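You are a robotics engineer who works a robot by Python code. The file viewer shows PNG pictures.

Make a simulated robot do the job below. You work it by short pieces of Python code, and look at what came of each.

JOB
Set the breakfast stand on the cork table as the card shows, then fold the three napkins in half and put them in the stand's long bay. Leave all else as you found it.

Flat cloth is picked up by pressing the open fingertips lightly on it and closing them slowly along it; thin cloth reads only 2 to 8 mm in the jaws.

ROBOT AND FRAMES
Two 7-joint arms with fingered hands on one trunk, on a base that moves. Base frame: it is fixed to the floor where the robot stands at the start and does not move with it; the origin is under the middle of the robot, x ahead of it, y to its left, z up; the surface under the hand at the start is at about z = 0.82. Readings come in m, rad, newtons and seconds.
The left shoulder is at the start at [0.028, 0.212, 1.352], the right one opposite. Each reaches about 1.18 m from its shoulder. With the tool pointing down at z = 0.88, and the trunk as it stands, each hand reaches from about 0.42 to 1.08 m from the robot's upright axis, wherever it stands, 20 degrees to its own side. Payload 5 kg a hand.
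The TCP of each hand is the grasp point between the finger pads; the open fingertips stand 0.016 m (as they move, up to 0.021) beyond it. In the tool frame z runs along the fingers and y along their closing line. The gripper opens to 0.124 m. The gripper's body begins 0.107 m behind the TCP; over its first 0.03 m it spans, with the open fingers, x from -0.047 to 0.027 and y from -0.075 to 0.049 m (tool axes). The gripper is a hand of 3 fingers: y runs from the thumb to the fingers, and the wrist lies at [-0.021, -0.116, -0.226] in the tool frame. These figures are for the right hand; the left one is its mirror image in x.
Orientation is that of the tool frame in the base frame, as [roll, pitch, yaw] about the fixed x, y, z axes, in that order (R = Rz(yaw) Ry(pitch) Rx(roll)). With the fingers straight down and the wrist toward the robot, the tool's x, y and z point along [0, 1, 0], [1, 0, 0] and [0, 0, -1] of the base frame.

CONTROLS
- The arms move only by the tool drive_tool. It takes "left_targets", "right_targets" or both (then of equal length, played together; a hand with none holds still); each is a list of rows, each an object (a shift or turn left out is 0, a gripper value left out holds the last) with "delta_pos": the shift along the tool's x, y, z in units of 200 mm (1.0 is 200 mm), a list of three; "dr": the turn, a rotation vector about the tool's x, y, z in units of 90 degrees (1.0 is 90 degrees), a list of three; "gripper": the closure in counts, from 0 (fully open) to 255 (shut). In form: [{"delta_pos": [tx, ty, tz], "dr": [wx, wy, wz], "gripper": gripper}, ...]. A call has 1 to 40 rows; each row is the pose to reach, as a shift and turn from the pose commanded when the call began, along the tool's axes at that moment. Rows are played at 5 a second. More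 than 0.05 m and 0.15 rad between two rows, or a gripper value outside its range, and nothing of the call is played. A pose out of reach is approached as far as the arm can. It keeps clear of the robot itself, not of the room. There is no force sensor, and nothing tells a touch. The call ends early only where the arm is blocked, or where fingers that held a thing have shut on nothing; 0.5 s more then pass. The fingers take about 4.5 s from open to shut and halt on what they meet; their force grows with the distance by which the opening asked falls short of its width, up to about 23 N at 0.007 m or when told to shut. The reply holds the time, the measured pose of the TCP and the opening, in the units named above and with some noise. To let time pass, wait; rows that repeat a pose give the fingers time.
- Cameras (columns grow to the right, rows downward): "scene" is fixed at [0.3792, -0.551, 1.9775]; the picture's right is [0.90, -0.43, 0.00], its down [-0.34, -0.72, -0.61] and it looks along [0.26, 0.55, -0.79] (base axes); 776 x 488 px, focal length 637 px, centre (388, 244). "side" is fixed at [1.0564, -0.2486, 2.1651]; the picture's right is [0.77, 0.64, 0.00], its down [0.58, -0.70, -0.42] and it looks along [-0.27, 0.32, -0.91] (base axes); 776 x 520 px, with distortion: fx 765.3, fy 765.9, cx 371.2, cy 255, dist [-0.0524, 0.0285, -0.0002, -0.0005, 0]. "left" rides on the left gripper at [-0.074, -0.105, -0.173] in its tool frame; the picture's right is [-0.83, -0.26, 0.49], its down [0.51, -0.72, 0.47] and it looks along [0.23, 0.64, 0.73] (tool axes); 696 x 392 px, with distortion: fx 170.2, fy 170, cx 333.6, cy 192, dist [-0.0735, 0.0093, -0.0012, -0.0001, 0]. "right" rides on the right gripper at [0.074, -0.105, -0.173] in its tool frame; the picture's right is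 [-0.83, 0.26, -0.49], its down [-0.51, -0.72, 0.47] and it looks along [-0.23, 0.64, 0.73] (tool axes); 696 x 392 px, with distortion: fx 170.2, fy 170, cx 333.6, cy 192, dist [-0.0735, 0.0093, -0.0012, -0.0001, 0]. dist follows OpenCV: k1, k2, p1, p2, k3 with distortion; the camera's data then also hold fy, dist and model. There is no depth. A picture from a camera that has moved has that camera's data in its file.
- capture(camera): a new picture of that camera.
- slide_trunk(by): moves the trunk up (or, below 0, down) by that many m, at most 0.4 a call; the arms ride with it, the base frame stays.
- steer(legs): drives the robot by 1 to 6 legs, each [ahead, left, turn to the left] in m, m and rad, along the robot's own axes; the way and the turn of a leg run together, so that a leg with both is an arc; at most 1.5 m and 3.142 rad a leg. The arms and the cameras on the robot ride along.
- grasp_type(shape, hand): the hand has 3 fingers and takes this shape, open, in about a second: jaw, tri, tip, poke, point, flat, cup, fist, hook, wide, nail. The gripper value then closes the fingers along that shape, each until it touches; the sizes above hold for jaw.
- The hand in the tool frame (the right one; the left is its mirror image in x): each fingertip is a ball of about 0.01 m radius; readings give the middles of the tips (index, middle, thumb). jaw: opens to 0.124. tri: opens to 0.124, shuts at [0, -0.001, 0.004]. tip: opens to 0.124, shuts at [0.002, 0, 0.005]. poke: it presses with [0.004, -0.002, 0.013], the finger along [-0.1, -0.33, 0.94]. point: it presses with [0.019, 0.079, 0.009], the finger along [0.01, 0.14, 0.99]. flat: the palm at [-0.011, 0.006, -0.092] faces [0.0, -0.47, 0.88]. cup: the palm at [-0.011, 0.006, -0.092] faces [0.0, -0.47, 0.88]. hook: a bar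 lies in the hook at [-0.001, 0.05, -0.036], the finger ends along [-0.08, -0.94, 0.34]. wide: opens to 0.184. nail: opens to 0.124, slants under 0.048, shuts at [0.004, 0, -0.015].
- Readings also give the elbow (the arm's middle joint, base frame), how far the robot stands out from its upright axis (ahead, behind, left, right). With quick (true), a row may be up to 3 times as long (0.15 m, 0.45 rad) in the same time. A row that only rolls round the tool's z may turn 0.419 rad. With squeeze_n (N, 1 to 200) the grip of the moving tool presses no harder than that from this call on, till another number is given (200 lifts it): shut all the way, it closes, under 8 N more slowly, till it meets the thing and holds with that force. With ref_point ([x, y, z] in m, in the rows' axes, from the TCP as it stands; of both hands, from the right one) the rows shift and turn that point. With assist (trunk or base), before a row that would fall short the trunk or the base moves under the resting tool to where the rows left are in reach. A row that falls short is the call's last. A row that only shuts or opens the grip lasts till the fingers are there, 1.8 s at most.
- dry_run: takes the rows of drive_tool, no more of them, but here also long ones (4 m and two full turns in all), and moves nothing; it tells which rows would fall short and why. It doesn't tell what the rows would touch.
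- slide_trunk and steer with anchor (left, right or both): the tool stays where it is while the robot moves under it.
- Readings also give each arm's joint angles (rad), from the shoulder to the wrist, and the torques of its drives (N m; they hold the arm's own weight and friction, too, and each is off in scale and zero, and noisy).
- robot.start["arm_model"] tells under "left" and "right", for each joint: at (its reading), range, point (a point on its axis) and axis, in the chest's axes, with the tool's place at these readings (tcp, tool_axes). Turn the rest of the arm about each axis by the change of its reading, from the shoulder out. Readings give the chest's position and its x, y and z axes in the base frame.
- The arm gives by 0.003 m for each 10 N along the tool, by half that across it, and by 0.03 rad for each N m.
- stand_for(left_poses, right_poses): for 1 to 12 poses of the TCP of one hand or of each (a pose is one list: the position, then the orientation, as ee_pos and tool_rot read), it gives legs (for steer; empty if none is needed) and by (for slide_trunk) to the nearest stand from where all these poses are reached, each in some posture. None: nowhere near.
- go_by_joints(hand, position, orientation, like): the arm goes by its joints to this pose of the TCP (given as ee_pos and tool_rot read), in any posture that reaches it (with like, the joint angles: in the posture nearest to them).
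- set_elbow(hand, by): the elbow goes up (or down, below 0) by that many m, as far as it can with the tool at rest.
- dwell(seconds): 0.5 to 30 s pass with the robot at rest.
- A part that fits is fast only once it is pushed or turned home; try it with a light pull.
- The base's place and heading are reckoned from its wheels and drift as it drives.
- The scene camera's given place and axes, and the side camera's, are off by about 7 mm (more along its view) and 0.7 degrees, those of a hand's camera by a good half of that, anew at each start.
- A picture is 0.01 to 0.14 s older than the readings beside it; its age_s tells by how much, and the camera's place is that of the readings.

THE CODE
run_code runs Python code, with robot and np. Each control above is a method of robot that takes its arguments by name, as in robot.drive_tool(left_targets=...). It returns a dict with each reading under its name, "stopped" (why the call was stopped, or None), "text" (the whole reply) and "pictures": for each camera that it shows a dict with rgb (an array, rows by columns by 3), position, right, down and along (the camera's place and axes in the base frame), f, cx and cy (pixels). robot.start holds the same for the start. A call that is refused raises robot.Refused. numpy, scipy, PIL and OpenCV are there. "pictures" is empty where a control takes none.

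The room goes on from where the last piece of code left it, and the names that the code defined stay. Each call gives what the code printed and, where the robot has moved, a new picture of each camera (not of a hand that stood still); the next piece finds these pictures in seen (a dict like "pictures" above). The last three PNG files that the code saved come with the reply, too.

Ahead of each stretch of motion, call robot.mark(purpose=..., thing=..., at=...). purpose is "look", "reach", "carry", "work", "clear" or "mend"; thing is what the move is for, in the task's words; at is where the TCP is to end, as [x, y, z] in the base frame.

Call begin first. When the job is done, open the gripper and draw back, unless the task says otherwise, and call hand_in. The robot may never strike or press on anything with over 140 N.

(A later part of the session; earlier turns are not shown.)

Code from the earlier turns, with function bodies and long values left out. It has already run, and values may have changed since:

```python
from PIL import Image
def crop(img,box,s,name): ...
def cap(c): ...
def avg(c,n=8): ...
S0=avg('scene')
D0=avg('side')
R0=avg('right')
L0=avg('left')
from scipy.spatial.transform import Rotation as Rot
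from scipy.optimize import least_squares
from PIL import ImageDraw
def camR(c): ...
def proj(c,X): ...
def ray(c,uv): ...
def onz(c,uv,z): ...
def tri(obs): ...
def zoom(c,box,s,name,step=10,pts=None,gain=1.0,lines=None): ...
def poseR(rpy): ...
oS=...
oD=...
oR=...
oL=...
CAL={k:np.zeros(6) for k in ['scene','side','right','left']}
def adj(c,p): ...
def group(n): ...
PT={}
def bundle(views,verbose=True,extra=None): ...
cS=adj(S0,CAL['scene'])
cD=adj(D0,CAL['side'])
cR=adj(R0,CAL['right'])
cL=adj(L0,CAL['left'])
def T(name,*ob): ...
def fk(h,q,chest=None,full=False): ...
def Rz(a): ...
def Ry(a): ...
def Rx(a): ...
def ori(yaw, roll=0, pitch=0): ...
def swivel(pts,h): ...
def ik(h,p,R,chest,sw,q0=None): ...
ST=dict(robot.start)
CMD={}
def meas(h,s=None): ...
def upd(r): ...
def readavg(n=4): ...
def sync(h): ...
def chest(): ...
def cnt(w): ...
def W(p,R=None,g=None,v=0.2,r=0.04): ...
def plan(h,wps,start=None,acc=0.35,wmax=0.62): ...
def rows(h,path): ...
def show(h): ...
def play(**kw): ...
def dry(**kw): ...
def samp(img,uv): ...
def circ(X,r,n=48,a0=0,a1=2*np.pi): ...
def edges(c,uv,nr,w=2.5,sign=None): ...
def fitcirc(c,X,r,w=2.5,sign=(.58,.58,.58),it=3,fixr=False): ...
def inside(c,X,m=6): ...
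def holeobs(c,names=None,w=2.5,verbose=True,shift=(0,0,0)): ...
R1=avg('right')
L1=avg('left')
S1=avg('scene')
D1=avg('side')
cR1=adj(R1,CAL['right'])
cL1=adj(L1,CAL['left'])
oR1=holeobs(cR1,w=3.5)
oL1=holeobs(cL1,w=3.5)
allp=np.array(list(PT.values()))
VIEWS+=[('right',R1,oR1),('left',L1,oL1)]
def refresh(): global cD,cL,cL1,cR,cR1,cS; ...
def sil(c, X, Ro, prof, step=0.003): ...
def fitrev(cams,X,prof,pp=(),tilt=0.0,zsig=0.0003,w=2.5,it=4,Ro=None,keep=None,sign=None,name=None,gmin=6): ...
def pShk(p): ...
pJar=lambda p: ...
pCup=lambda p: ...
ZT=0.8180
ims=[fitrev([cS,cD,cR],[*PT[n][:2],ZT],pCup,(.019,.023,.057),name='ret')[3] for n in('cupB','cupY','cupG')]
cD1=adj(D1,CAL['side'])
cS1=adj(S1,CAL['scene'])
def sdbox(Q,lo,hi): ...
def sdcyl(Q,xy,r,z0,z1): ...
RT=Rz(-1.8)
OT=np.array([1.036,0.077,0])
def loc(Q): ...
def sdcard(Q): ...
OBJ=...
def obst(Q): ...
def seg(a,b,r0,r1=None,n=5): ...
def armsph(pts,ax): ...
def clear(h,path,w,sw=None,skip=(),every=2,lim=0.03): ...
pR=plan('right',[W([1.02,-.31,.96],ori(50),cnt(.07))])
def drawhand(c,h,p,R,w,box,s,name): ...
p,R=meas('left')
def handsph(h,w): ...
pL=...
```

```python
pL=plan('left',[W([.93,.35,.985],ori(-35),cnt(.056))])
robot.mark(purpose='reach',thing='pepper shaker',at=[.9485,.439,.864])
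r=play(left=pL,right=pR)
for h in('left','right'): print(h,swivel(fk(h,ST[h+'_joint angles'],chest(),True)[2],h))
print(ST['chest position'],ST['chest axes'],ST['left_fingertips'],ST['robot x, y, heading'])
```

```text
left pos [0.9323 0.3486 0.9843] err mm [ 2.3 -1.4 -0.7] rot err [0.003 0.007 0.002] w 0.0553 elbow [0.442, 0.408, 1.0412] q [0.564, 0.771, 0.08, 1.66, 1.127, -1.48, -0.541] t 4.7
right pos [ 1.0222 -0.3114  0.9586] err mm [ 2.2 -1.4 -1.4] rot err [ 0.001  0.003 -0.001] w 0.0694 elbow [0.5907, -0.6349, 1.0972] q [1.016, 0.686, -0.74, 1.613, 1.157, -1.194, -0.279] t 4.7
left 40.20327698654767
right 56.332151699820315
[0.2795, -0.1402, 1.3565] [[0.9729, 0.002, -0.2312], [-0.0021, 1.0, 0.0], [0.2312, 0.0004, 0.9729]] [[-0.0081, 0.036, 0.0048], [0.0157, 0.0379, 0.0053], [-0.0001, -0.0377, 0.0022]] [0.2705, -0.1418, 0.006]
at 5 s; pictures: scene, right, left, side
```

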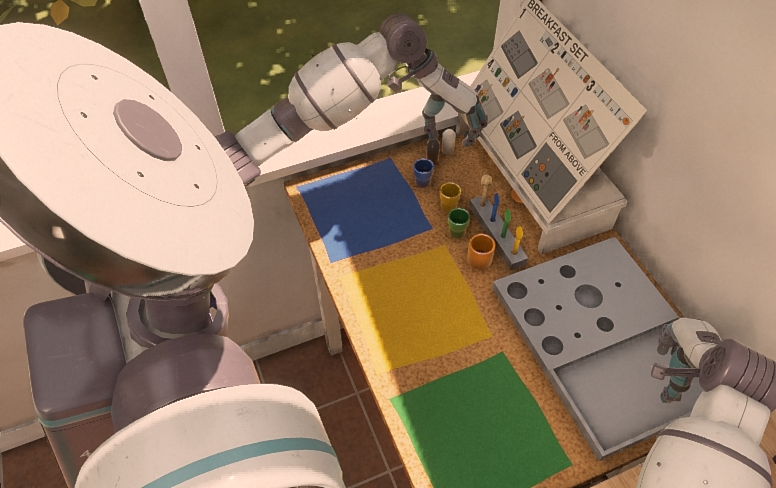

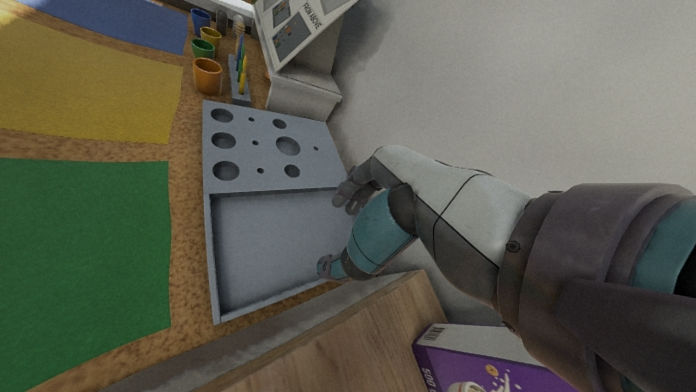

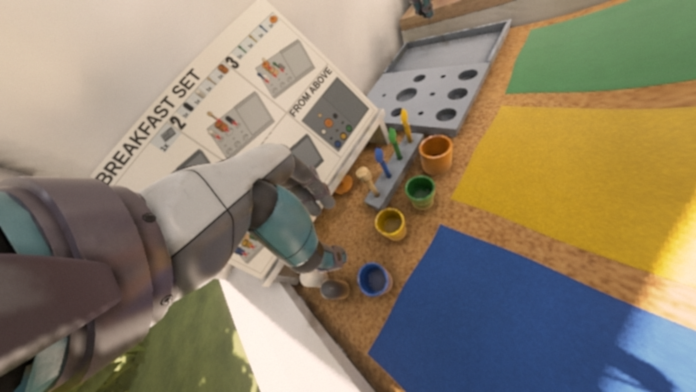

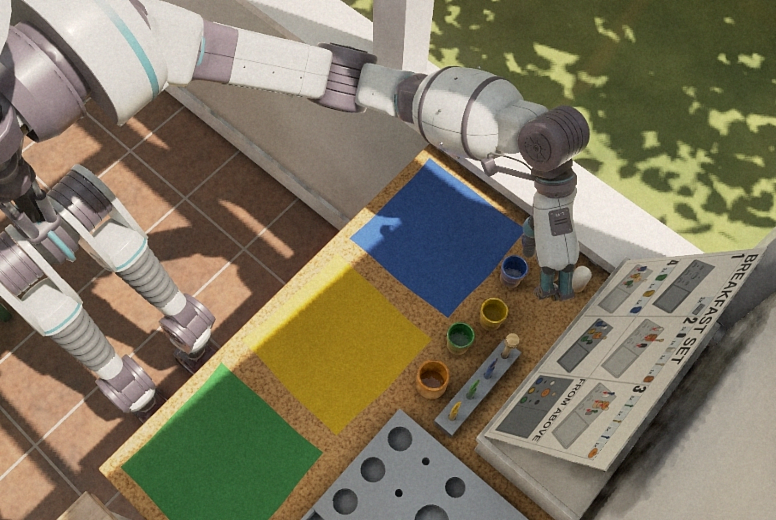

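```python
r=robot.capture(camera='left'); print([k for k in r]); 
def avg(c,n=6):
    rs=[robot.capture(camera=c) for i in range(n)]; ps=[r['pictures'][c] for r in rs]
    p=dict(ps[-1]); p['rgb']=np.mean([q['rgb'].astype(float) for q in ps],0).round().astype(np.uint8)
    for k in('position','right','down','along'): p[k]=np.mean([q[k] for q in ps],0)
    if c in('left','right'):
        p['tcp']=np.mean([r[c+'_ee_pos'] for r in rs],0); p['R']=Rot.from_euler('xyz',[r[c+'_tool_rot'] for r in rs]).mean().as_matrix(); p['tips']=np.array(rs[-1][c+'_fingertips'])
        print(c,'tcp',p['tcp'],'sd',np.std([r[c+'_ee_pos'] for r in rs],0))
    return p
L2=avg('left'); R2=avg('right'); S2=avg('scene'); D2=avg('side')
cL2=adj(L2,CAL['left']); cR2=adj(R2,CAL['right'])
oR2=holeobs(cR2,w=3.5); oL2=holeobs(cL2,w=3.5)
allp=np.array(list(PT.values()))
tipsL=L2['tips']@L2['R'].T+L2['tcp']; tipsR=R2['tips']@R2['R'].T+R2['tcp']
zoom(cL2,(290,10,540,380),4,'a.png',step=20,pts=proj(cL2,np.vstack([allp,tipsL])))
zoom(cR2,(130,0,400,340),4,'b.png',step=20,pts=proj(cR2,np.vstack([allp,tipsR])))
cS2=adj(S2,CAL['scene']); cD2=adj(D2,CAL['side'])
zoom(cS2,(400,80,510,190),6,'t1.png',step=10,pts=proj(cS2,tipsL),gain=1.3); zoom(cD2,(495,205,605,315),6,'t2.png',step=10,pts=proj(cD2,tipsL),gain=1.3); zoom(cS2,(630,310,740,420),6,'t3.png',step=10,pts=proj(cS2,tipsR),gain=1.3)
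def hcat(names,out):
    ims=[np.array(Image.open(n).convert('RGB')) for n in names]; H_=max(i.shape[0] for i in ims)
    Image.fromarray(np.hstack([np.pad(i,((0,H_-i.shape[0]),(0,0),(0,0))) for i in ims])).save(out)
    import os
    for n in names: os.remove(n)
hcat(['t1.png','t2.png','t3.png'],'c.png')
```

```text
['stopped', 'text', 'taken', 'pictures']
Traceback (most recent call last):
  File "code17", line 11, in <module>
    L2=avg('left'); R2=avg('right'); S2=avg('scene'); D2=avg('side')
  File "code17", line 8, in avg
    p['tcp']=np.mean([r[c+'_ee_pos'] for r in rs],0); p['R']=Rot.from_euler('xyz',[r[c+'_tool_rot'] for r in rs]).mean().as_matrix(); p['tips']=np.array(rs[-1][c+'_fingertips'])
                      ~^^^^^^^^^^^^^
KeyError: 'left_ee_pos'
at 5 s; pictures: none, as the robot has not moved
```

```python
MNT={}
for h in('left','right'):
    ms=[]
    for s_,c in((robot.start,robot.start['pictures'][h]),(ST,seen[h])):
        p,R=meas(h,s_); ms.append((R.T@(c['position']-p),camR(c)@R))
    print(h,[m[0] for m in ms],Rot.from_matrix(ms[0][1]@ms[1][1].T).as_rotvec())
    MNT[h]=(np.mean([m[0] for m in ms],0),Rot.from_matrix([m[1] for m in ms]).mean().as_matrix())
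def toolof(c,h):
    R=camR(c).T@MNT[h][1]; return c['position']-R@MNT[h][0],R
def avg(c,n=6):
    ps=[cap(c) for i in range(n)]
    p=dict(ps[-1]); p['rgb']=np.mean([q['rgb'].astype(float) for q in ps],0).round().astype(np.uint8)
    for k in('position','right','down','along'): p[k]=np.mean([q[k] for q in ps],0)
    if c in('left','right'):
        p['tcp'],p['R']=toolof(p,c); p['tips']=np.array(ST[c+'_fingertips']); p['sd']=np.std([toolof(q,c)[0] for q in ps],0)
    return p
L2=avg('left'); R2=avg('right'); S2=avg('scene'); D2=avg('side'); print(L2['tcp'],L2['sd'],R2['tcp'])
cL2=adj(L2,CAL['left']); cR2=adj(R2,CAL['right'])
oR2=holeobs(cR2,w=3.5); oL2=holeobs(cL2,w=3.5)
allp=np.array(list(PT.values()))
tipsL=L2['tips']@L2['R'].T+L2['tcp']; tipsR=R2['tips']@R2['R'].T+R2['tcp']
zoom(cL2,(290,10,540,380),4,'a.png',step=20,pts=proj(cL2,np.vstack([allp,tipsL])))
zoom(cR2,(130,0,400,340),4,'b.png',step=20,pts=proj(cR2,np.vstack([allp,tipsR])))
cS2=adj(S2,CAL['scene']); cD2=adj(D2,CAL['side'])
zoom(cS2,(400,80,510,190),6,'t1.png',step=10,pts=proj(cS2,tipsL),gain=1.3); zoom(cD2,(495,205,605,315),6,'t2.png',step=10,pts=proj(cD2,tipsL),gain=1.3); zoom(cS2,(630,310,740,420),6,'t3.png',step=10,pts=proj(cS2,tipsR),gain=1.3)
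def hcat(names,out):
    ims=[np.array(Image.open(n).convert('RGB')) for n in names]; H_=max(i.shape[0] for i in ims)
    Image.fromarray(np.hstack([np.pad(i,((0,H_-i.shape[0]),(0,0),(0,0))) for i in ims])).save(out)
    import os
    for n in names: os.remove(n)
hcat(['t1.png','t2.png','t3.png'],'c.png')
```

```text
left [array([-0.0733, -0.1041, -0.1734]), array([-0.0731, -0.1048, -0.1734])] [ 0.0021 -0.0005 -0.    ]
right [array([ 0.0744, -0.1042, -0.1743]), array([ 0.0741, -0.1036, -0.1743])] [-0.0021 -0.0007  0.0003]
[0.9322 0.3487 0.9844] [0. 0. 0.] [ 1.0224 -0.3115  0.9585]
  hB [-1.5 -3.8] 20.8 0.11;  hY [-1.4 -3.2] 21.0 0.11;  hG [-1.3 -3.1] 21.0 0.1;  sB [-1.7 -3.2] 6.0 0.08;  sY [-1.6 -2.8] 5.9 0.09;  sG [-1.5 -2.5] 6.2 0.09;  hS [-2.  -3.3] 16.9 0.08;  hP [-1.8 -2.7] 17.0 0.12;  hJ [-1.6 -2.7] 29.0 0.09;  hD [-1.9 -2.4] 6.1 0.08;
  hB [ 0.7 -5.4] 20.4 0.06;  hY [ 0.9 -6.5] 20.5 0.07;  hG [ 1.1 -7.8] 20.2 0.07;  sB [ 1.1 -5.5] 5.4 0.1;  sY [ 1.7 -6.4] 5.7 0.13;  sG [ 1.6 -7.5] 5.9 0.2;  hS [ 3.3 -5. ] 15.1 0.34;  hP [ 2.4 -7.2] 15.7 0.06;  hJ [ 2.4 -6.4] 28.3 0.06;  hD [ 3.2 -6.6] 6.5 0.23;
at 5 s; pictures: a.png, b.png, c.png
```

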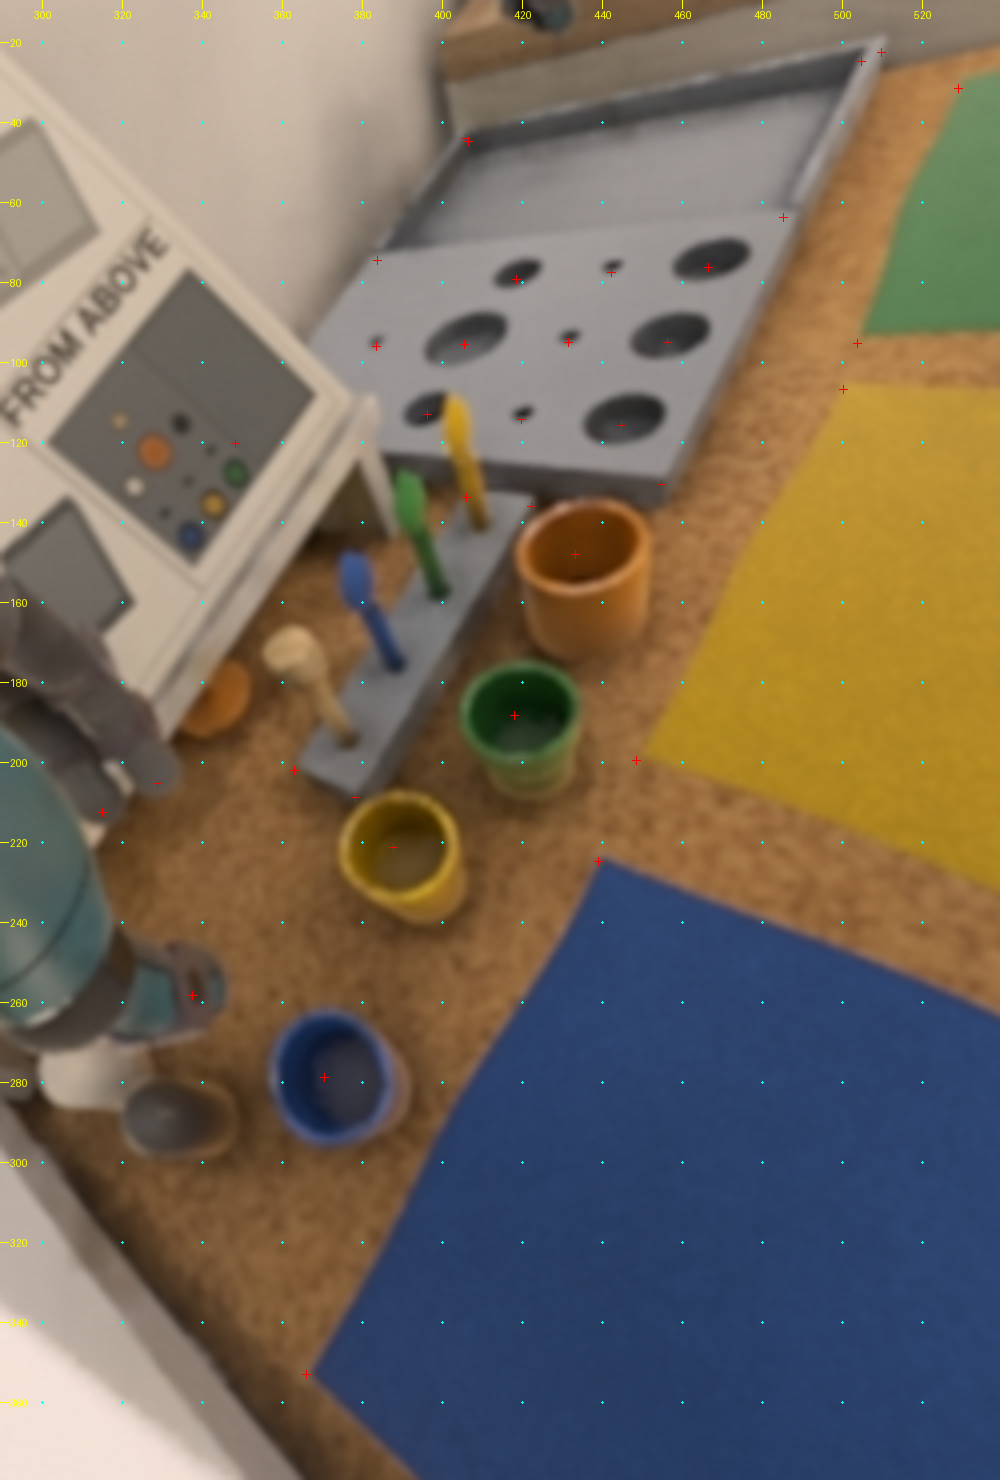

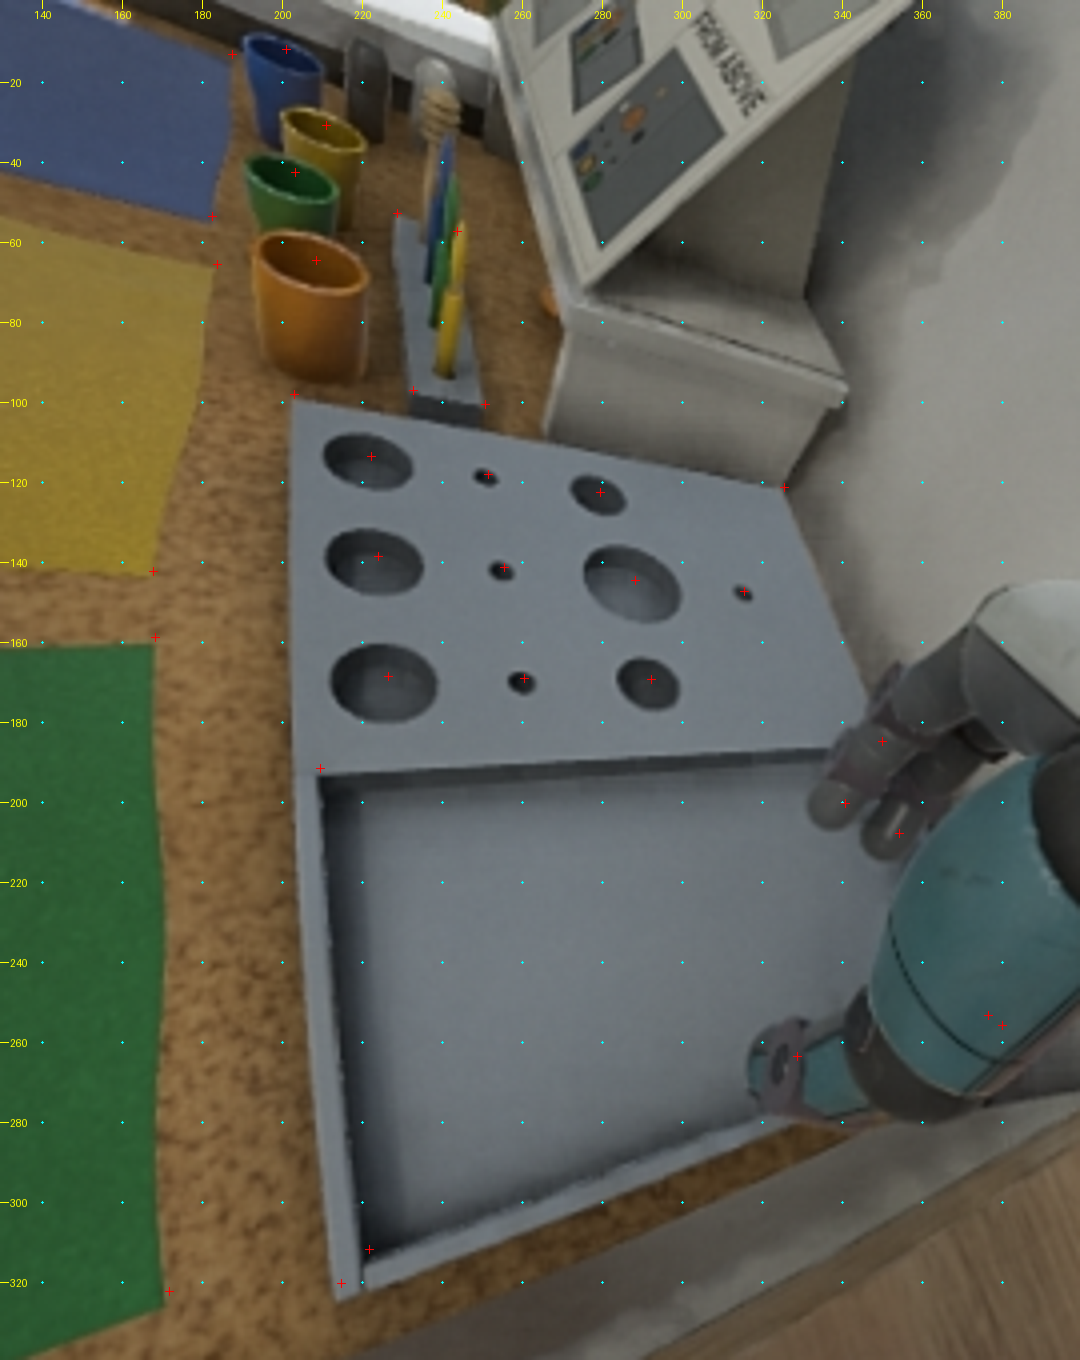

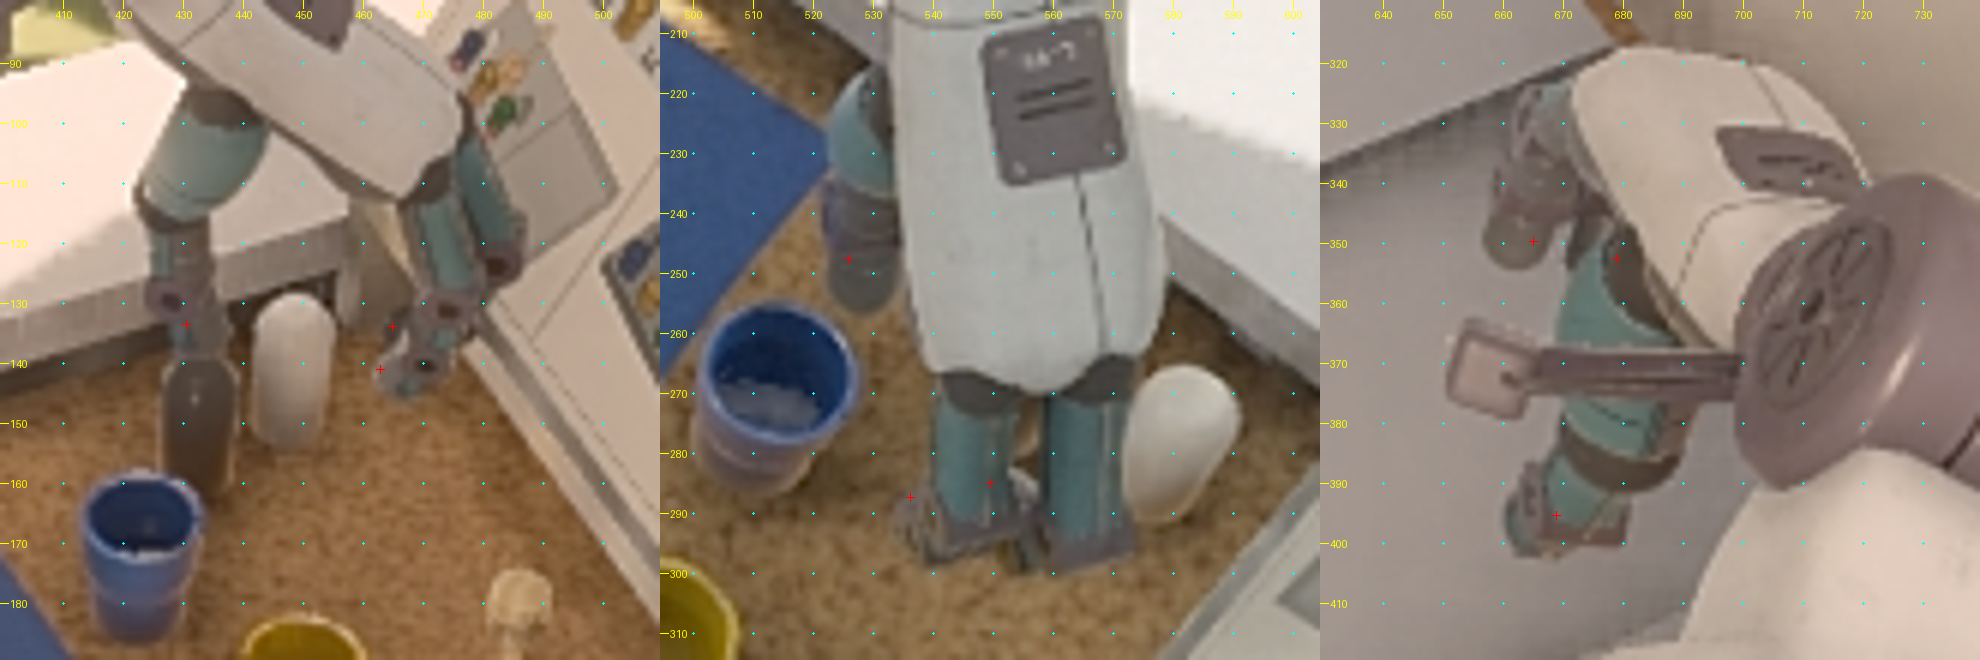

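```python
def ballc(c,X,r=.01):
    v=X-c['position']; v/=np.linalg.norm(v); a=np.cross(v,[0,0,1]); a/=np.linalg.norm(a); b=np.cross(v,a); t=np.linspace(0,2*np.pi,30)[:,None]
    return proj(c,X+r*(a*np.cos(t)+b*np.sin(t)))
zoom(cL2,(290,180,360,280),10,'t1.png',step=5,gain=1.6,lines=[ballc(cL2,X) for X in tipsL]); zoom(cR2,(305,180,375,290),10,'t2.png',step=5,gain=1.6,lines=[ballc(cR2,X) for X in tipsR]); hcat(['t1.png','t2.png'],'a.png')
zoom(cS2,(418,115,492,155),12,'t1.png',step=5,gain=1.5,lines=[ballc(cS2,X) for X in tipsL]); zoom(cD2,(515,232,580,305),11,'t2.png',step=5,gain=1.5,lines=[ballc(cD2,X) for X in tipsL]); hcat(['t1.png','t2.png'],'b.png')
```

```text
at 5 s; pictures: a.png, b.png
```

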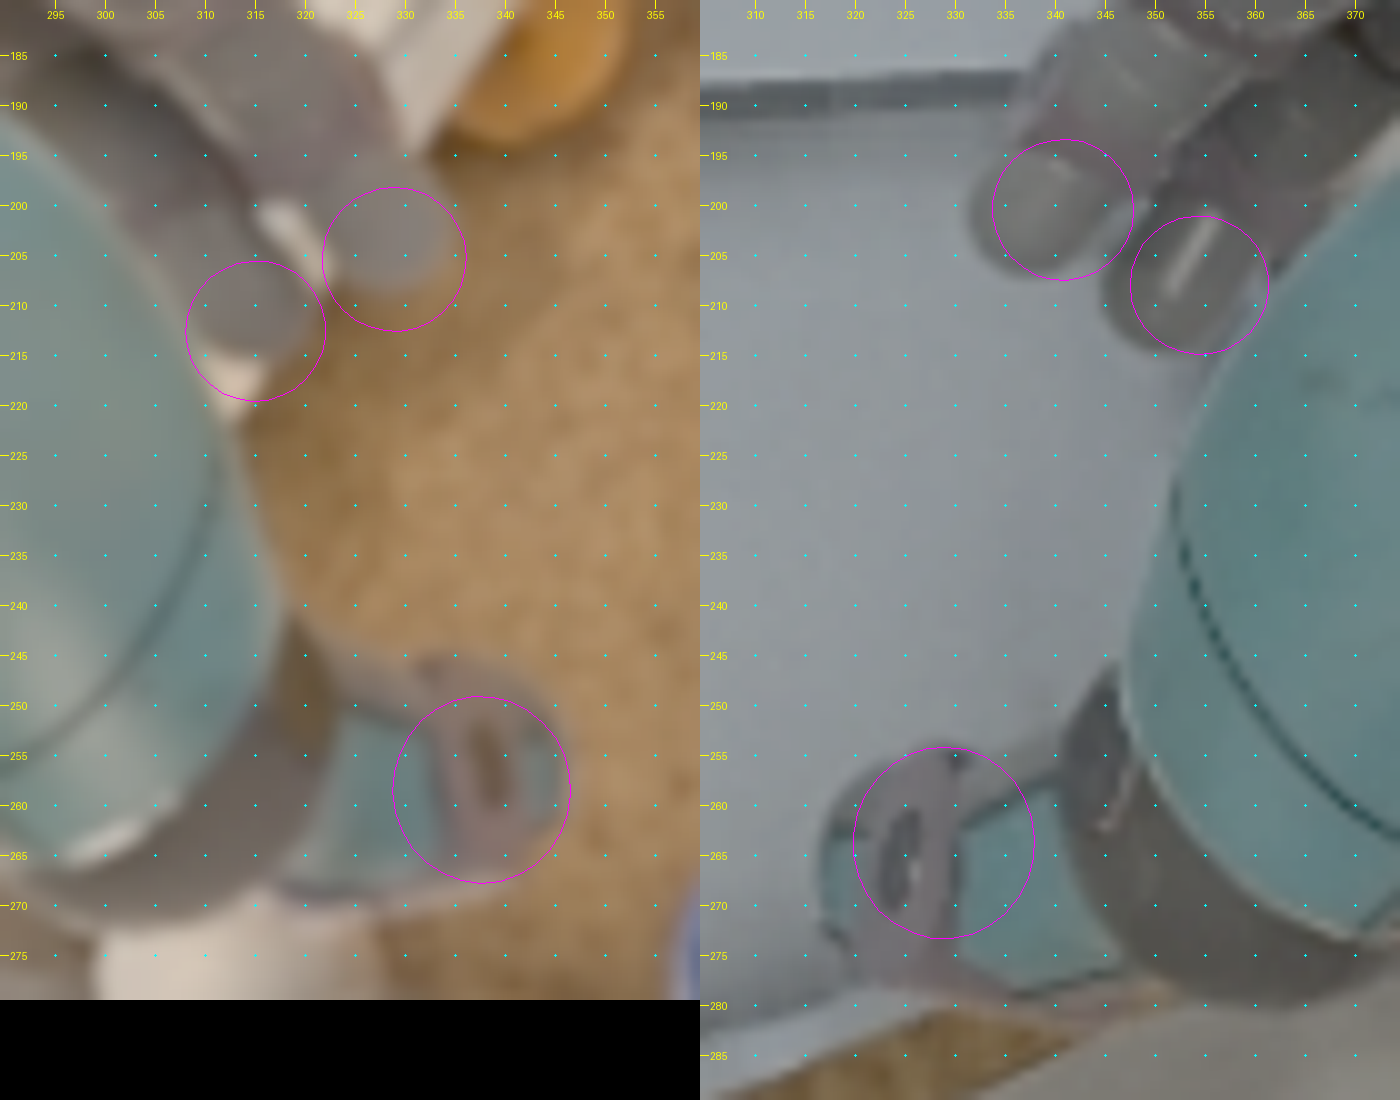

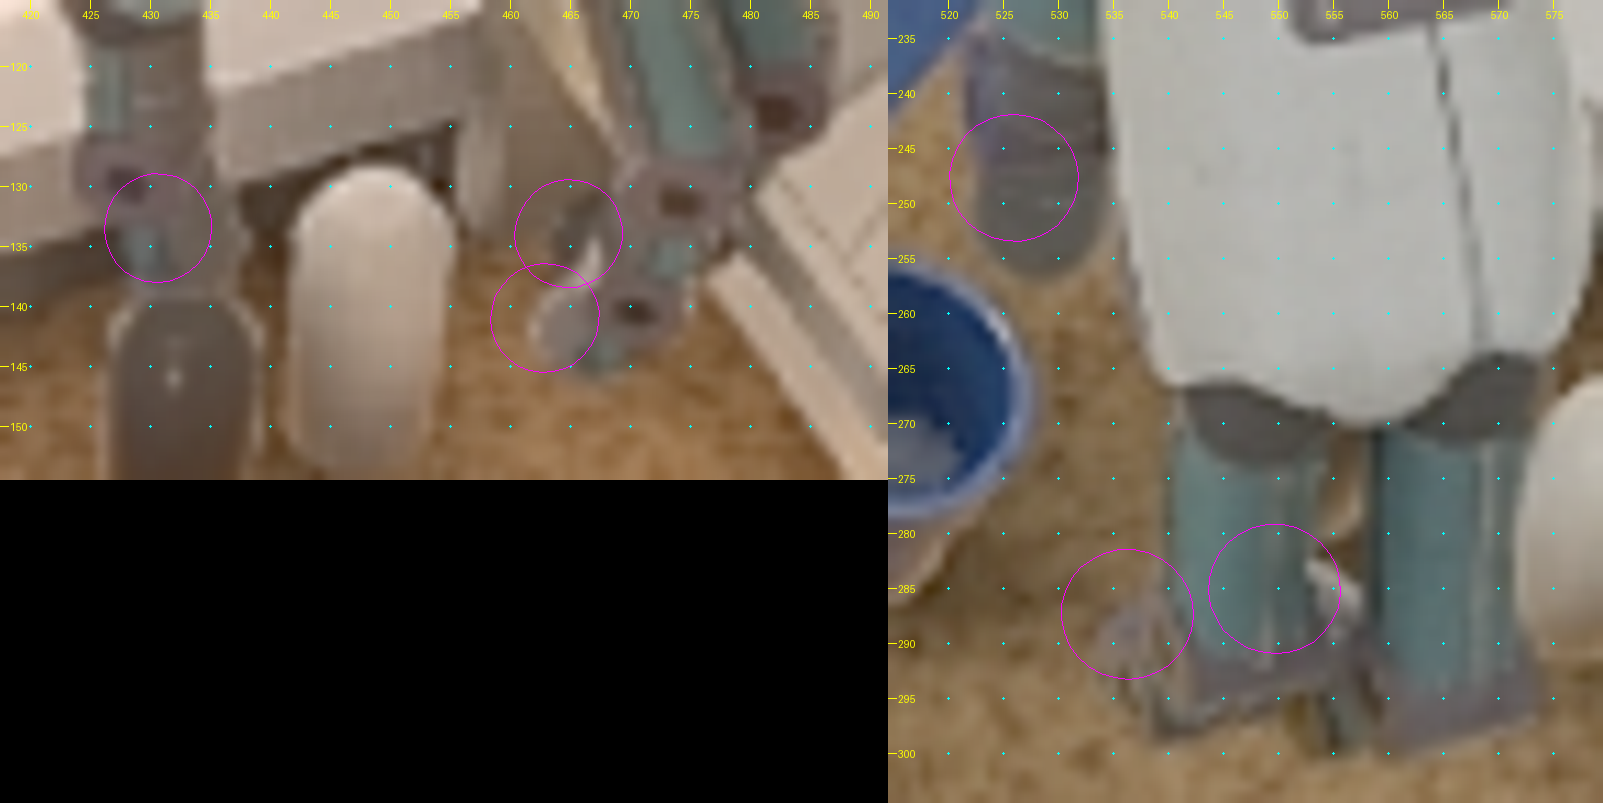

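```python
oL2.update(nB_fr=(439.8,223.5),nB_fl=(366.5,353.3),nY_fl=(450,198.8),nY_fr=(500.7,104.5),nG_fl=(504.5,93),cupB=(372,278.3),cupY=(389.3,220.6),cupG=(419.3,187),jar=(435.3,145.8),rFL=(364.3,201),rNR=(423,133.5))
oL2.pop('hS',None)
oR2.update(cFL=(202.2,99),bFL=(208.5,193),cFR=(213.2,325),bFR=(219.8,315.5),nG_fl=(168,160),nG_fr=(170.7,325.5),nY_fr=(167.3,143.3),nY_fl=(183,66.5),nB_fr=(182,54.7),rNR=(231.8,98),rFR=(250.3,101.2))
def shot(h,c,o,after,tips=None,own=None,fix=None):
    p,R=toolof(c,h); return dict(h=h,c=c,o=o,after=after,p=p,R=R,tips=tips,own=own or {},fix=fix or {})
st0=robot.start
SH=[shot('right',R0,oR,0,np.array(st0['right_fingertips']),None,{'scene':{1:(477.5,346.8)}}),
    shot('left',L0,oL,0,np.array(st0['left_fingertips']),None,{'scene':{0:(284,125.5),2:(211.5,144.5)},'side':{0:(395.5,97),1:(405.5,89),2:(335,51.5)}}),
    shot('right',R1,oR1,1),shot('left',L1,oL1,1),
    shot('right',R2,oR2,1,R2['tips'],{0:(338,200.5),1:(351.3,208.3),2:(325.5,264.3)},{'scene':{0:(661.7,349),2:(665,396.5)}}),
    shot('left',L2,oL2,1,L2['tips'],{0:(328.3,202.5),1:(314.3,209.6),2:(337.5,256)},{'scene':{0:(466,141.7),2:(433.3,135)},'side':{2:(528.3,251),0:(539.5,291.3)}})]
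def movecam(c,p,e):
    Q=Rot.from_rotvec(e[3:]).as_matrix(); d=dict(c); d['position']=p+e[:3]+Q@(c['position']-p); d['right'],d['down'],d['along']=camR(c)@Q.T; return d
def bundle2(verbose=True):
    names=sorted(PT); cams=list(CAL); n=len(names); ns=len(SH)
    x0=np.concatenate([np.concatenate([CAL[k] for k in cams]),[.8436,.8185,.8416],np.ravel([PT[k] for k in names]),np.zeros(6*ns+12+3)])
    def un(x): return {k:x[6*i:6*i+6] for i,k in enumerate(cams)},x[24:27],x[27:27+3*n].reshape(-1,3),x[27+3*n:-15].reshape(-1,6),dict(left=x[-15:-9],right=x[-9:-3]),x[-3:]
    I=lambda o:([names.index(k) for k in o],np.array(list(o.values())))
    fx=[('scene',S0,I(oS)),('side',D0,I(oD))]; so=[I(s['o']) for s in SH]
    gi=np.array([(i,group(k)) for i,k in enumerate(names) if group(k) is not None])
    def f(x,rep=False):
        C,z,X,E,O,dr=un(x); r=[]; F={}
        for k,c,(i,uv) in fx: F[k]=adj(c,C[k]); r.append((proj(F[k],X[i])-uv).ravel()/.3)
        for s,e,(i,uv) in zip(SH,E,so):
            c=adj(movecam(s['c'],s['p'],e),C[s['h']]); a=(proj(c,X[i])-uv).ravel(); r.append(a/.3); tr=[]
            m=O[s['h']].copy()
            if s['after']: b=s['p']-[.27,-.14,0]; m+=[dr[0]-dr[2]*b[1],dr[1]+dr[2]*b[0],0,0,0,dr[2]]
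            r.append((e-m)/np.repeat((.0015,.003),3))
            if s['tips'] is not None:
                tp=s['tips']@(Rot.from_rotvec(e[3:]).as_matrix()@s['R']).T+s['p']+e[:3]
                for j,u in s['own'].items(): tr.append((proj(c,tp[j])[0]-u)/.6)
                for k,o in s['fix'].items():
                    for j,u in o.items(): tr.append((proj(F[k],tp[j])[0]-u)/.8)
            r+=tr
            if rep: print(s['h'],s['p'],'e',e,'rms',np.sqrt((a**2).mean()).round(2),'tips',np.round(np.ravel(tr),1))
        for k in cams: r.append(C[k]/np.repeat((.006,.012) if k in('scene','side') else (.003,.005),3))
        for k in O: r.append(O[k]/np.repeat((.003,.004),3))
        r.append(dr/[.003,.003,.004]); r.append((X[gi[:,0],2]-z[gi[:,1]])/.0004)
        return np.concatenate(r)
    s=least_squares(f,x0,loss='soft_l1',f_scale=2,x_scale=.001); C,z,X,E,O,dr=un(s.x)
    CAL.update(C); PT.update(dict(zip(names,X)))
    for sh,e in zip(SH,E): sh['e']=e
    f(s.x,True); print('z',z,'drift',dr,O); print(C); refresh(); return z
z=bundle2()
for n in ['hB','hY','hG','sB','sY','sG','hS','hP','hJ','hD','jar','cupB','cupY','cupG']: print(n,PT[n])
def tcam(s): return adj(movecam(s['c'],s['p'],s['e']),CAL[s['h']])
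ZT=z[1]-.0005
Xs=fitrev([cS,cD,tcam(SH[0])],[.999,.452,ZT],pShk((.016,.067)))[0]
Xp=fitrev([cS,cD,tcam(SH[5]),tcam(SH[4])],[.949,.439,ZT],pShk((.016,.067)),name='a.png',w=1.5)[0]
```

```text
right [ 0.6271 -0.1649  1.0858] e [-0.0008  0.0028 -0.0008  0.0016  0.0011 -0.0031] rms 0.22 tips [-0.3 -0.4]
left [0.5044 0.4064 1.1118] e [ 0.004  -0.0031  0.0006 -0.0002 -0.0042  0.0053] rms 0.23 tips [ 0.1  0.3  0.  -0.7  0.1  0.3 -1.6 -0.5 -0.2 -0.9]
right [ 0.8961 -0.3021  1.0875] e [-0.0034  0.0056 -0.0004  0.     -0.0016 -0.0026] rms 0.19 tips []
left [0.7722 0.269  1.1126] e [ 0.0034 -0.0014  0.0014  0.0013 -0.0022  0.0043] rms 0.17 tips []
right [ 1.0224 -0.3115  0.9585] e [-0.0037  0.0063 -0.0003  0.0032 -0.0002 -0.0032] rms 0.15 tips [-0.2  0.7  0.5  0.4 -1.1 -0.3  0.9  0.5  1.1 -1.8]
left [0.9322 0.3487 0.9844] e [ 0.0025 -0.0024 -0.0001  0.0017 -0.0017  0.0018] rms 0.21 tips [ 0.1  1.   0.7  1.1 -0.7 -2.1 -0.5  0.3 -0.1 -0.8  0.2  0.4 -0.9 -0.1]
z [0.8481 0.8233 0.8472] drift [-0.0015  0.0021 -0.0005] {'left': array([ 0.0038, -0.0033,  0.0006,  0.0008, -0.0022,  0.0035]), 'right': array([-0.0015,  0.0034, -0.0005,  0.0013, -0.0002, -0.0022])}
{'scene': array([-0.0011,  0.0035,  0.003 , -0.0098, -0.0103, -0.0088]), 'side': array([-0.0049, -0.0055, -0.0022,  0.0045,  0.0083, -0.0046]), 'right': array([-0.002 , -0.0007,  0.0006,  0.0011,  0.0034,  0.006 ]), 'left': array([ 0.0039, -0.0003, -0.0039, -0.0036,  0.0018, -0.0022])}
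hB [0.9217 0.0007 0.8479]
hY [ 0.9196 -0.0692  0.848 ]
hG [ 0.9174 -0.139   0.848 ]
sB [ 0.9794 -0.0011  0.8482]
sY [ 0.9773 -0.0708  0.8481]
sG [ 0.9752 -0.1407  0.8481]
hS [ 1.0444 -0.0029  0.8482]
hP [ 1.0401 -0.1425  0.8481]
hJ [ 1.0493 -0.0728  0.848 ]
hD [ 1.122  -0.0749  0.8482]
jar [0.9    0.118  0.8795]
cupB [0.8883 0.3785 0.8796]
cupY [0.9101 0.284  0.8788]
cupG [0.8917 0.208  0.8786]
fit [0.9946 0.4499 0.823 ] axis [-0. -0.  1.] shape [] med res [(71, np.float64(0.15)), (70, np.float64(0.12)), (68, np.float64(0.2))]
fit [0.9453 0.4372 0.8228] axis [-0.  0.  1.] shape [] med res [(69, np.float64(0.74)), (71, np.float64(0.46)), (68, np.float64(0.74)), (68, np.float64(0.68))]
at 5 s; pictures: a.png
```

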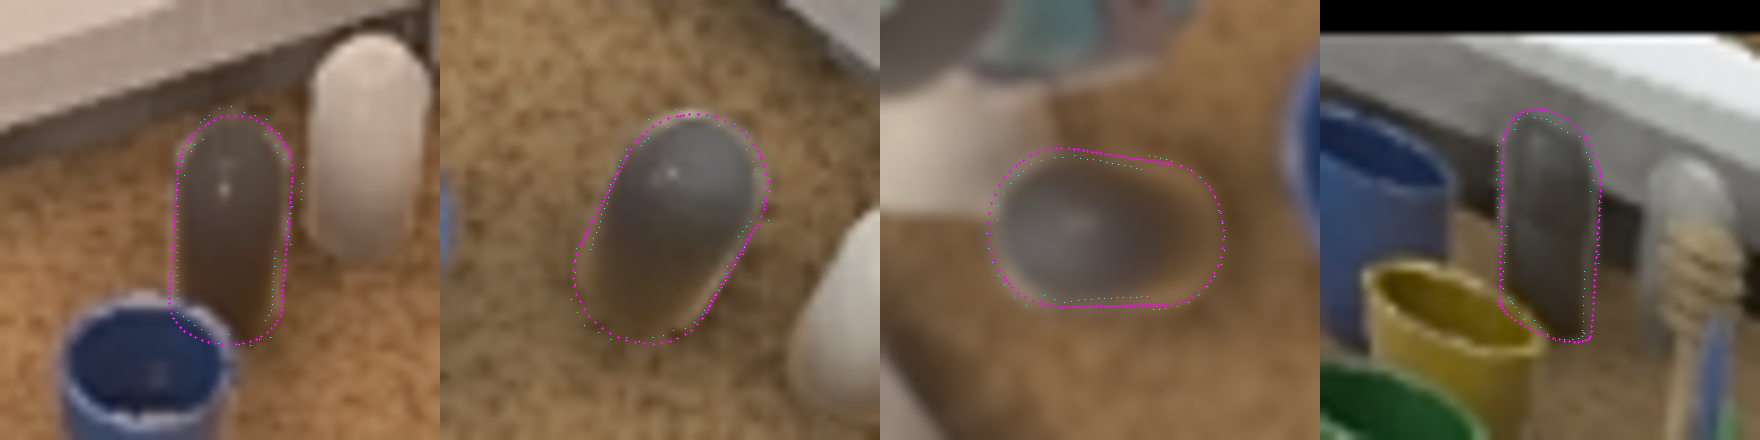

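```python
E={'left':SH[5]['e'].copy(),'right':SH[4]['e'].copy()}
OBJ.update(pep=[.9453,.4372,.016,.89],salt=[.9946,.4499,.016,.89],jar=[.900,.118,.028,.879],cupB=[.8883,.3785,.024,.88],cupY=[.910,.284,.024,.88],cupG=[.8917,.208,.024,.88],
 dip=[.972,.239,.012,.94],spB=[.969,.188,.011,.943],spG=[.967,.139,.011,.943],spY=[.966,.089,.011,.943])
_obst=obst
def obst(Q):
    o=_obst(Q-[-.003,-.001,.004])
    for k,(x,y,r,z1) in OBJ.items(): o[k]=sdcyl(Q,np.array([x,y]),r,.81,z1)
    return o
sync('left'); sync('right')
Rg=ori(-58); G=np.array([.9453,.4372,.869])-Rg@[.003,.001,0]-E['left'][:3]
pL=plan('left',[W(G+[0,0,.075],Rg,r=.04),W(G+[0,0,.03],v=.12,r=.01),W(G,v=.06)])
clear('left',pL,.056,45,every=1,lim=.05)
r=play(left=pL)
```

```text
left rows 10 sw 45 ik err 0.0 q end [ 0.68  0.8  -0.05  1.17  1.35 -1.49 -1.25] [(('hand', 'pep'), 0.01, 9), (('hand', 'salt'), 0.015, 9), (('hand', 'sill'), 0.019, 9), (('hand', 'table'), 0.032, 9), (('hand', 'cupB'), 0.032, 9), (('hand', 'shelf'), 0.036, 9), (('arm', 'post'), 0.041, 3), (('hand', 'card'), 0.044, 7)]
left pos [0.9406 0.4339 0.8708] err mm [ 0.8 -5.   1.7] rot err [ 0.003 -0.004 -0.009] w 0.0556 elbow [0.479, 0.4072, 1.06] q [0.682, 0.777, -0.017, 1.171, 1.319, -1.515, -1.265] t 7.1
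at 7 s; pictures: scene, left, side
```

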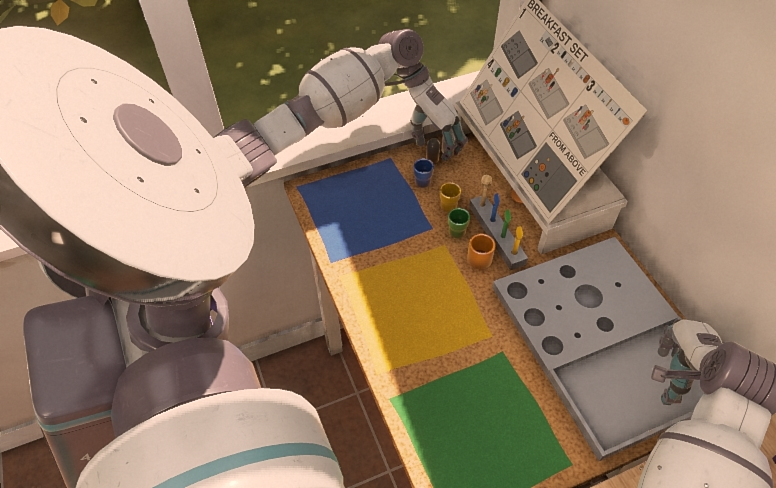

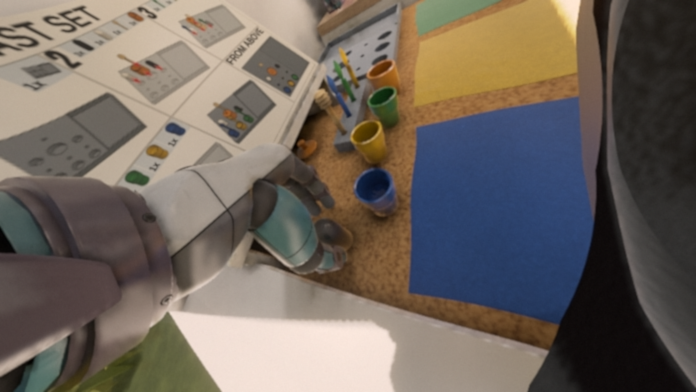

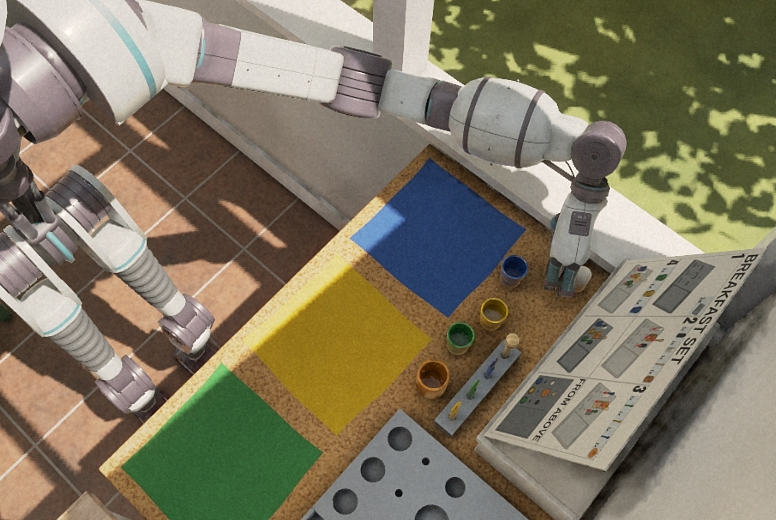

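```python
print(ST['text'])
L3=avg('left'); S3=avg('scene'); D3=avg('side'); print(L3['tcp'],CMD['left'][0])
cL3=adj(movecam(L3,L3['tcp'],E['left']),CAL['left']); cS3=adj(S3,CAL['scene'])
tipsL=L3['tips']@L3['R'].T+L3['tcp']+E['left'][:3]
def outl(c,X,prof,Ro=np.eye(3)): return proj(c,sil(c,np.array(X),Ro,prof,.004)[0]@Ro.T+X)
allp=np.array(list(PT.values()))
zoom(cL3,(280,100,440,300),6,'a.png',step=10,gain=1.4,lines=[ballc(cL3,X) for X in tipsL],pts=np.vstack([proj(cL3,allp),outl(cL3,Xp,pShk((.016,.067)))]))
zoom(cS3,(400,110,480,190),10,'b.png',step=10,gain=1.5,lines=[ballc(cS3,X) for X in tipsL])
```

```text
clock: 7.1
left_ee_pos: [0.9406, 0.4339, 0.8708]
left_tool_rot: [3.142, -0.005, 0.55]
left_gripper_width: 0.0556
left_shape: jaw
left_fingertips: [[-0.0081, 0.036, 0.0048], [0.0157, 0.0379, 0.0053], [-0.0007, -0.04, 0.0026]]
left_joint angles: [0.682, 0.777, -0.017, 1.171, 1.319, -1.515, -1.265]
left_joint torques: [26.24, 35.81, 13.72, 3.58, 1.28, 0.07, 0.57]
left_elbow: [0.479, 0.4072, 1.06]
right_ee_pos: [1.0214, -0.3144, 0.9576]
right_tool_rot: [-3.141, -0.005, 2.44]
right_gripper_width: 0.0694
right_shape: jaw
right_fingertips: [[0.0082, 0.0437, 0.0053], [-0.0152, 0.0438, 0.0044], [0.001, -0.0448, 0.0036]]
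right_joint angles: [1.016, 0.686, -0.742, 1.614, 1.155, -1.192, -0.278]
right_joint torques: [51.97, 10.66, 22.92, 9.51, 0.7, 1.3, 0.14]
right_elbow: [0.5907, -0.6349, 1.0972]
left joints allow a turn about the tool's z of: [1.92, -4.887]
trunk travel left (down, up): [-0.535, 0.029]
robot x, y, heading: [0.2706, -0.1418, 0.006]
stands out: [0.82, 0.26, 0.76, 0.6]
chest position: [0.2788, -0.144, 1.3563]
chest axes: [[0.973, 0.0026, -0.2308], [-0.0019, 1.0, 0.0032], [0.2308, -0.0027, 0.973]]
[0.9404 0.4345 0.8708] [0.9398 0.4389 0.8691]
at 7 s; pictures: a.png, b.png
```

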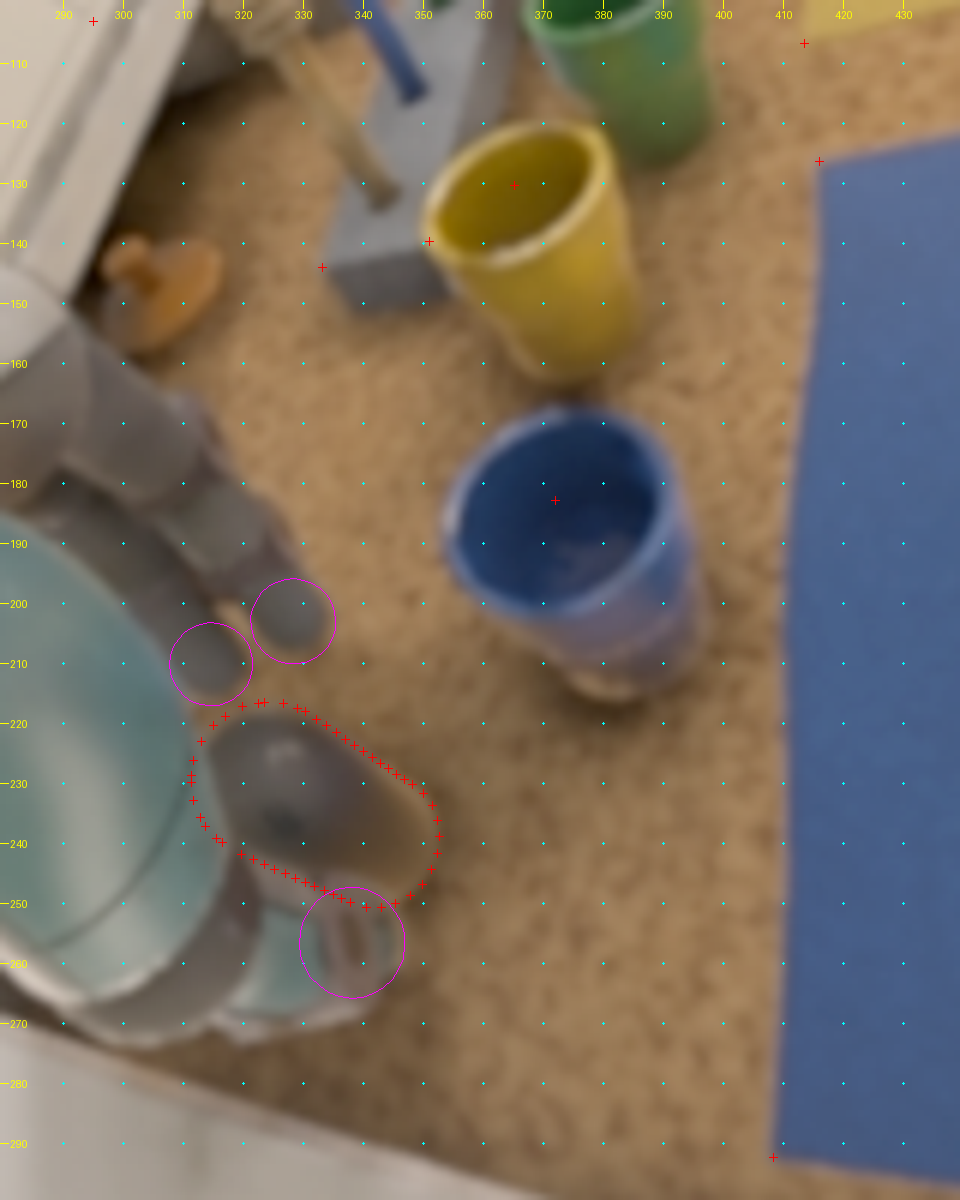

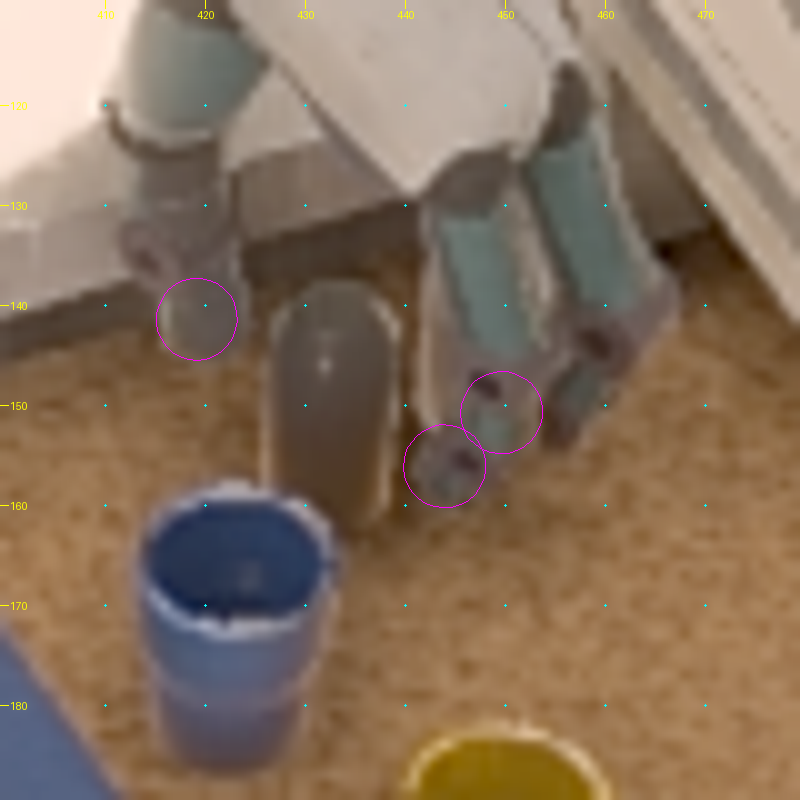

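```python
def hold(h,g,n=1): return [(CMD[h][0],CMD[h][1],g)]*n
sync('left')
pL=plan('left',[W(G,Rg,v=.03)])
pL+=[(G,Rg,255)]*2
r=play(left=pL,squeeze_n=12)
print(ST['left_fingertips'],ST['chest position'],ST['chest axes'][1])
```

```text
left pos [0.9407 0.4335 0.8714] err mm [ 0.9 -5.4  2.3] rot err [ 0.001 -0.004 -0.009] w 0.0234 elbow [0.4809, 0.4059, 1.0601] q [0.688, 0.775, -0.017, 1.157, 1.323, -1.515, -1.272] t 9.8
[[-0.0088, 0.0185, 0.0047], [0.0154, 0.0197, 0.0056], [-0.0001, -0.0242, 0.0023]] [0.2783, -0.1478, 1.3564] [-0.0018, 1.0, 0.0059]
at 10 s; pictures: scene, left, side
```

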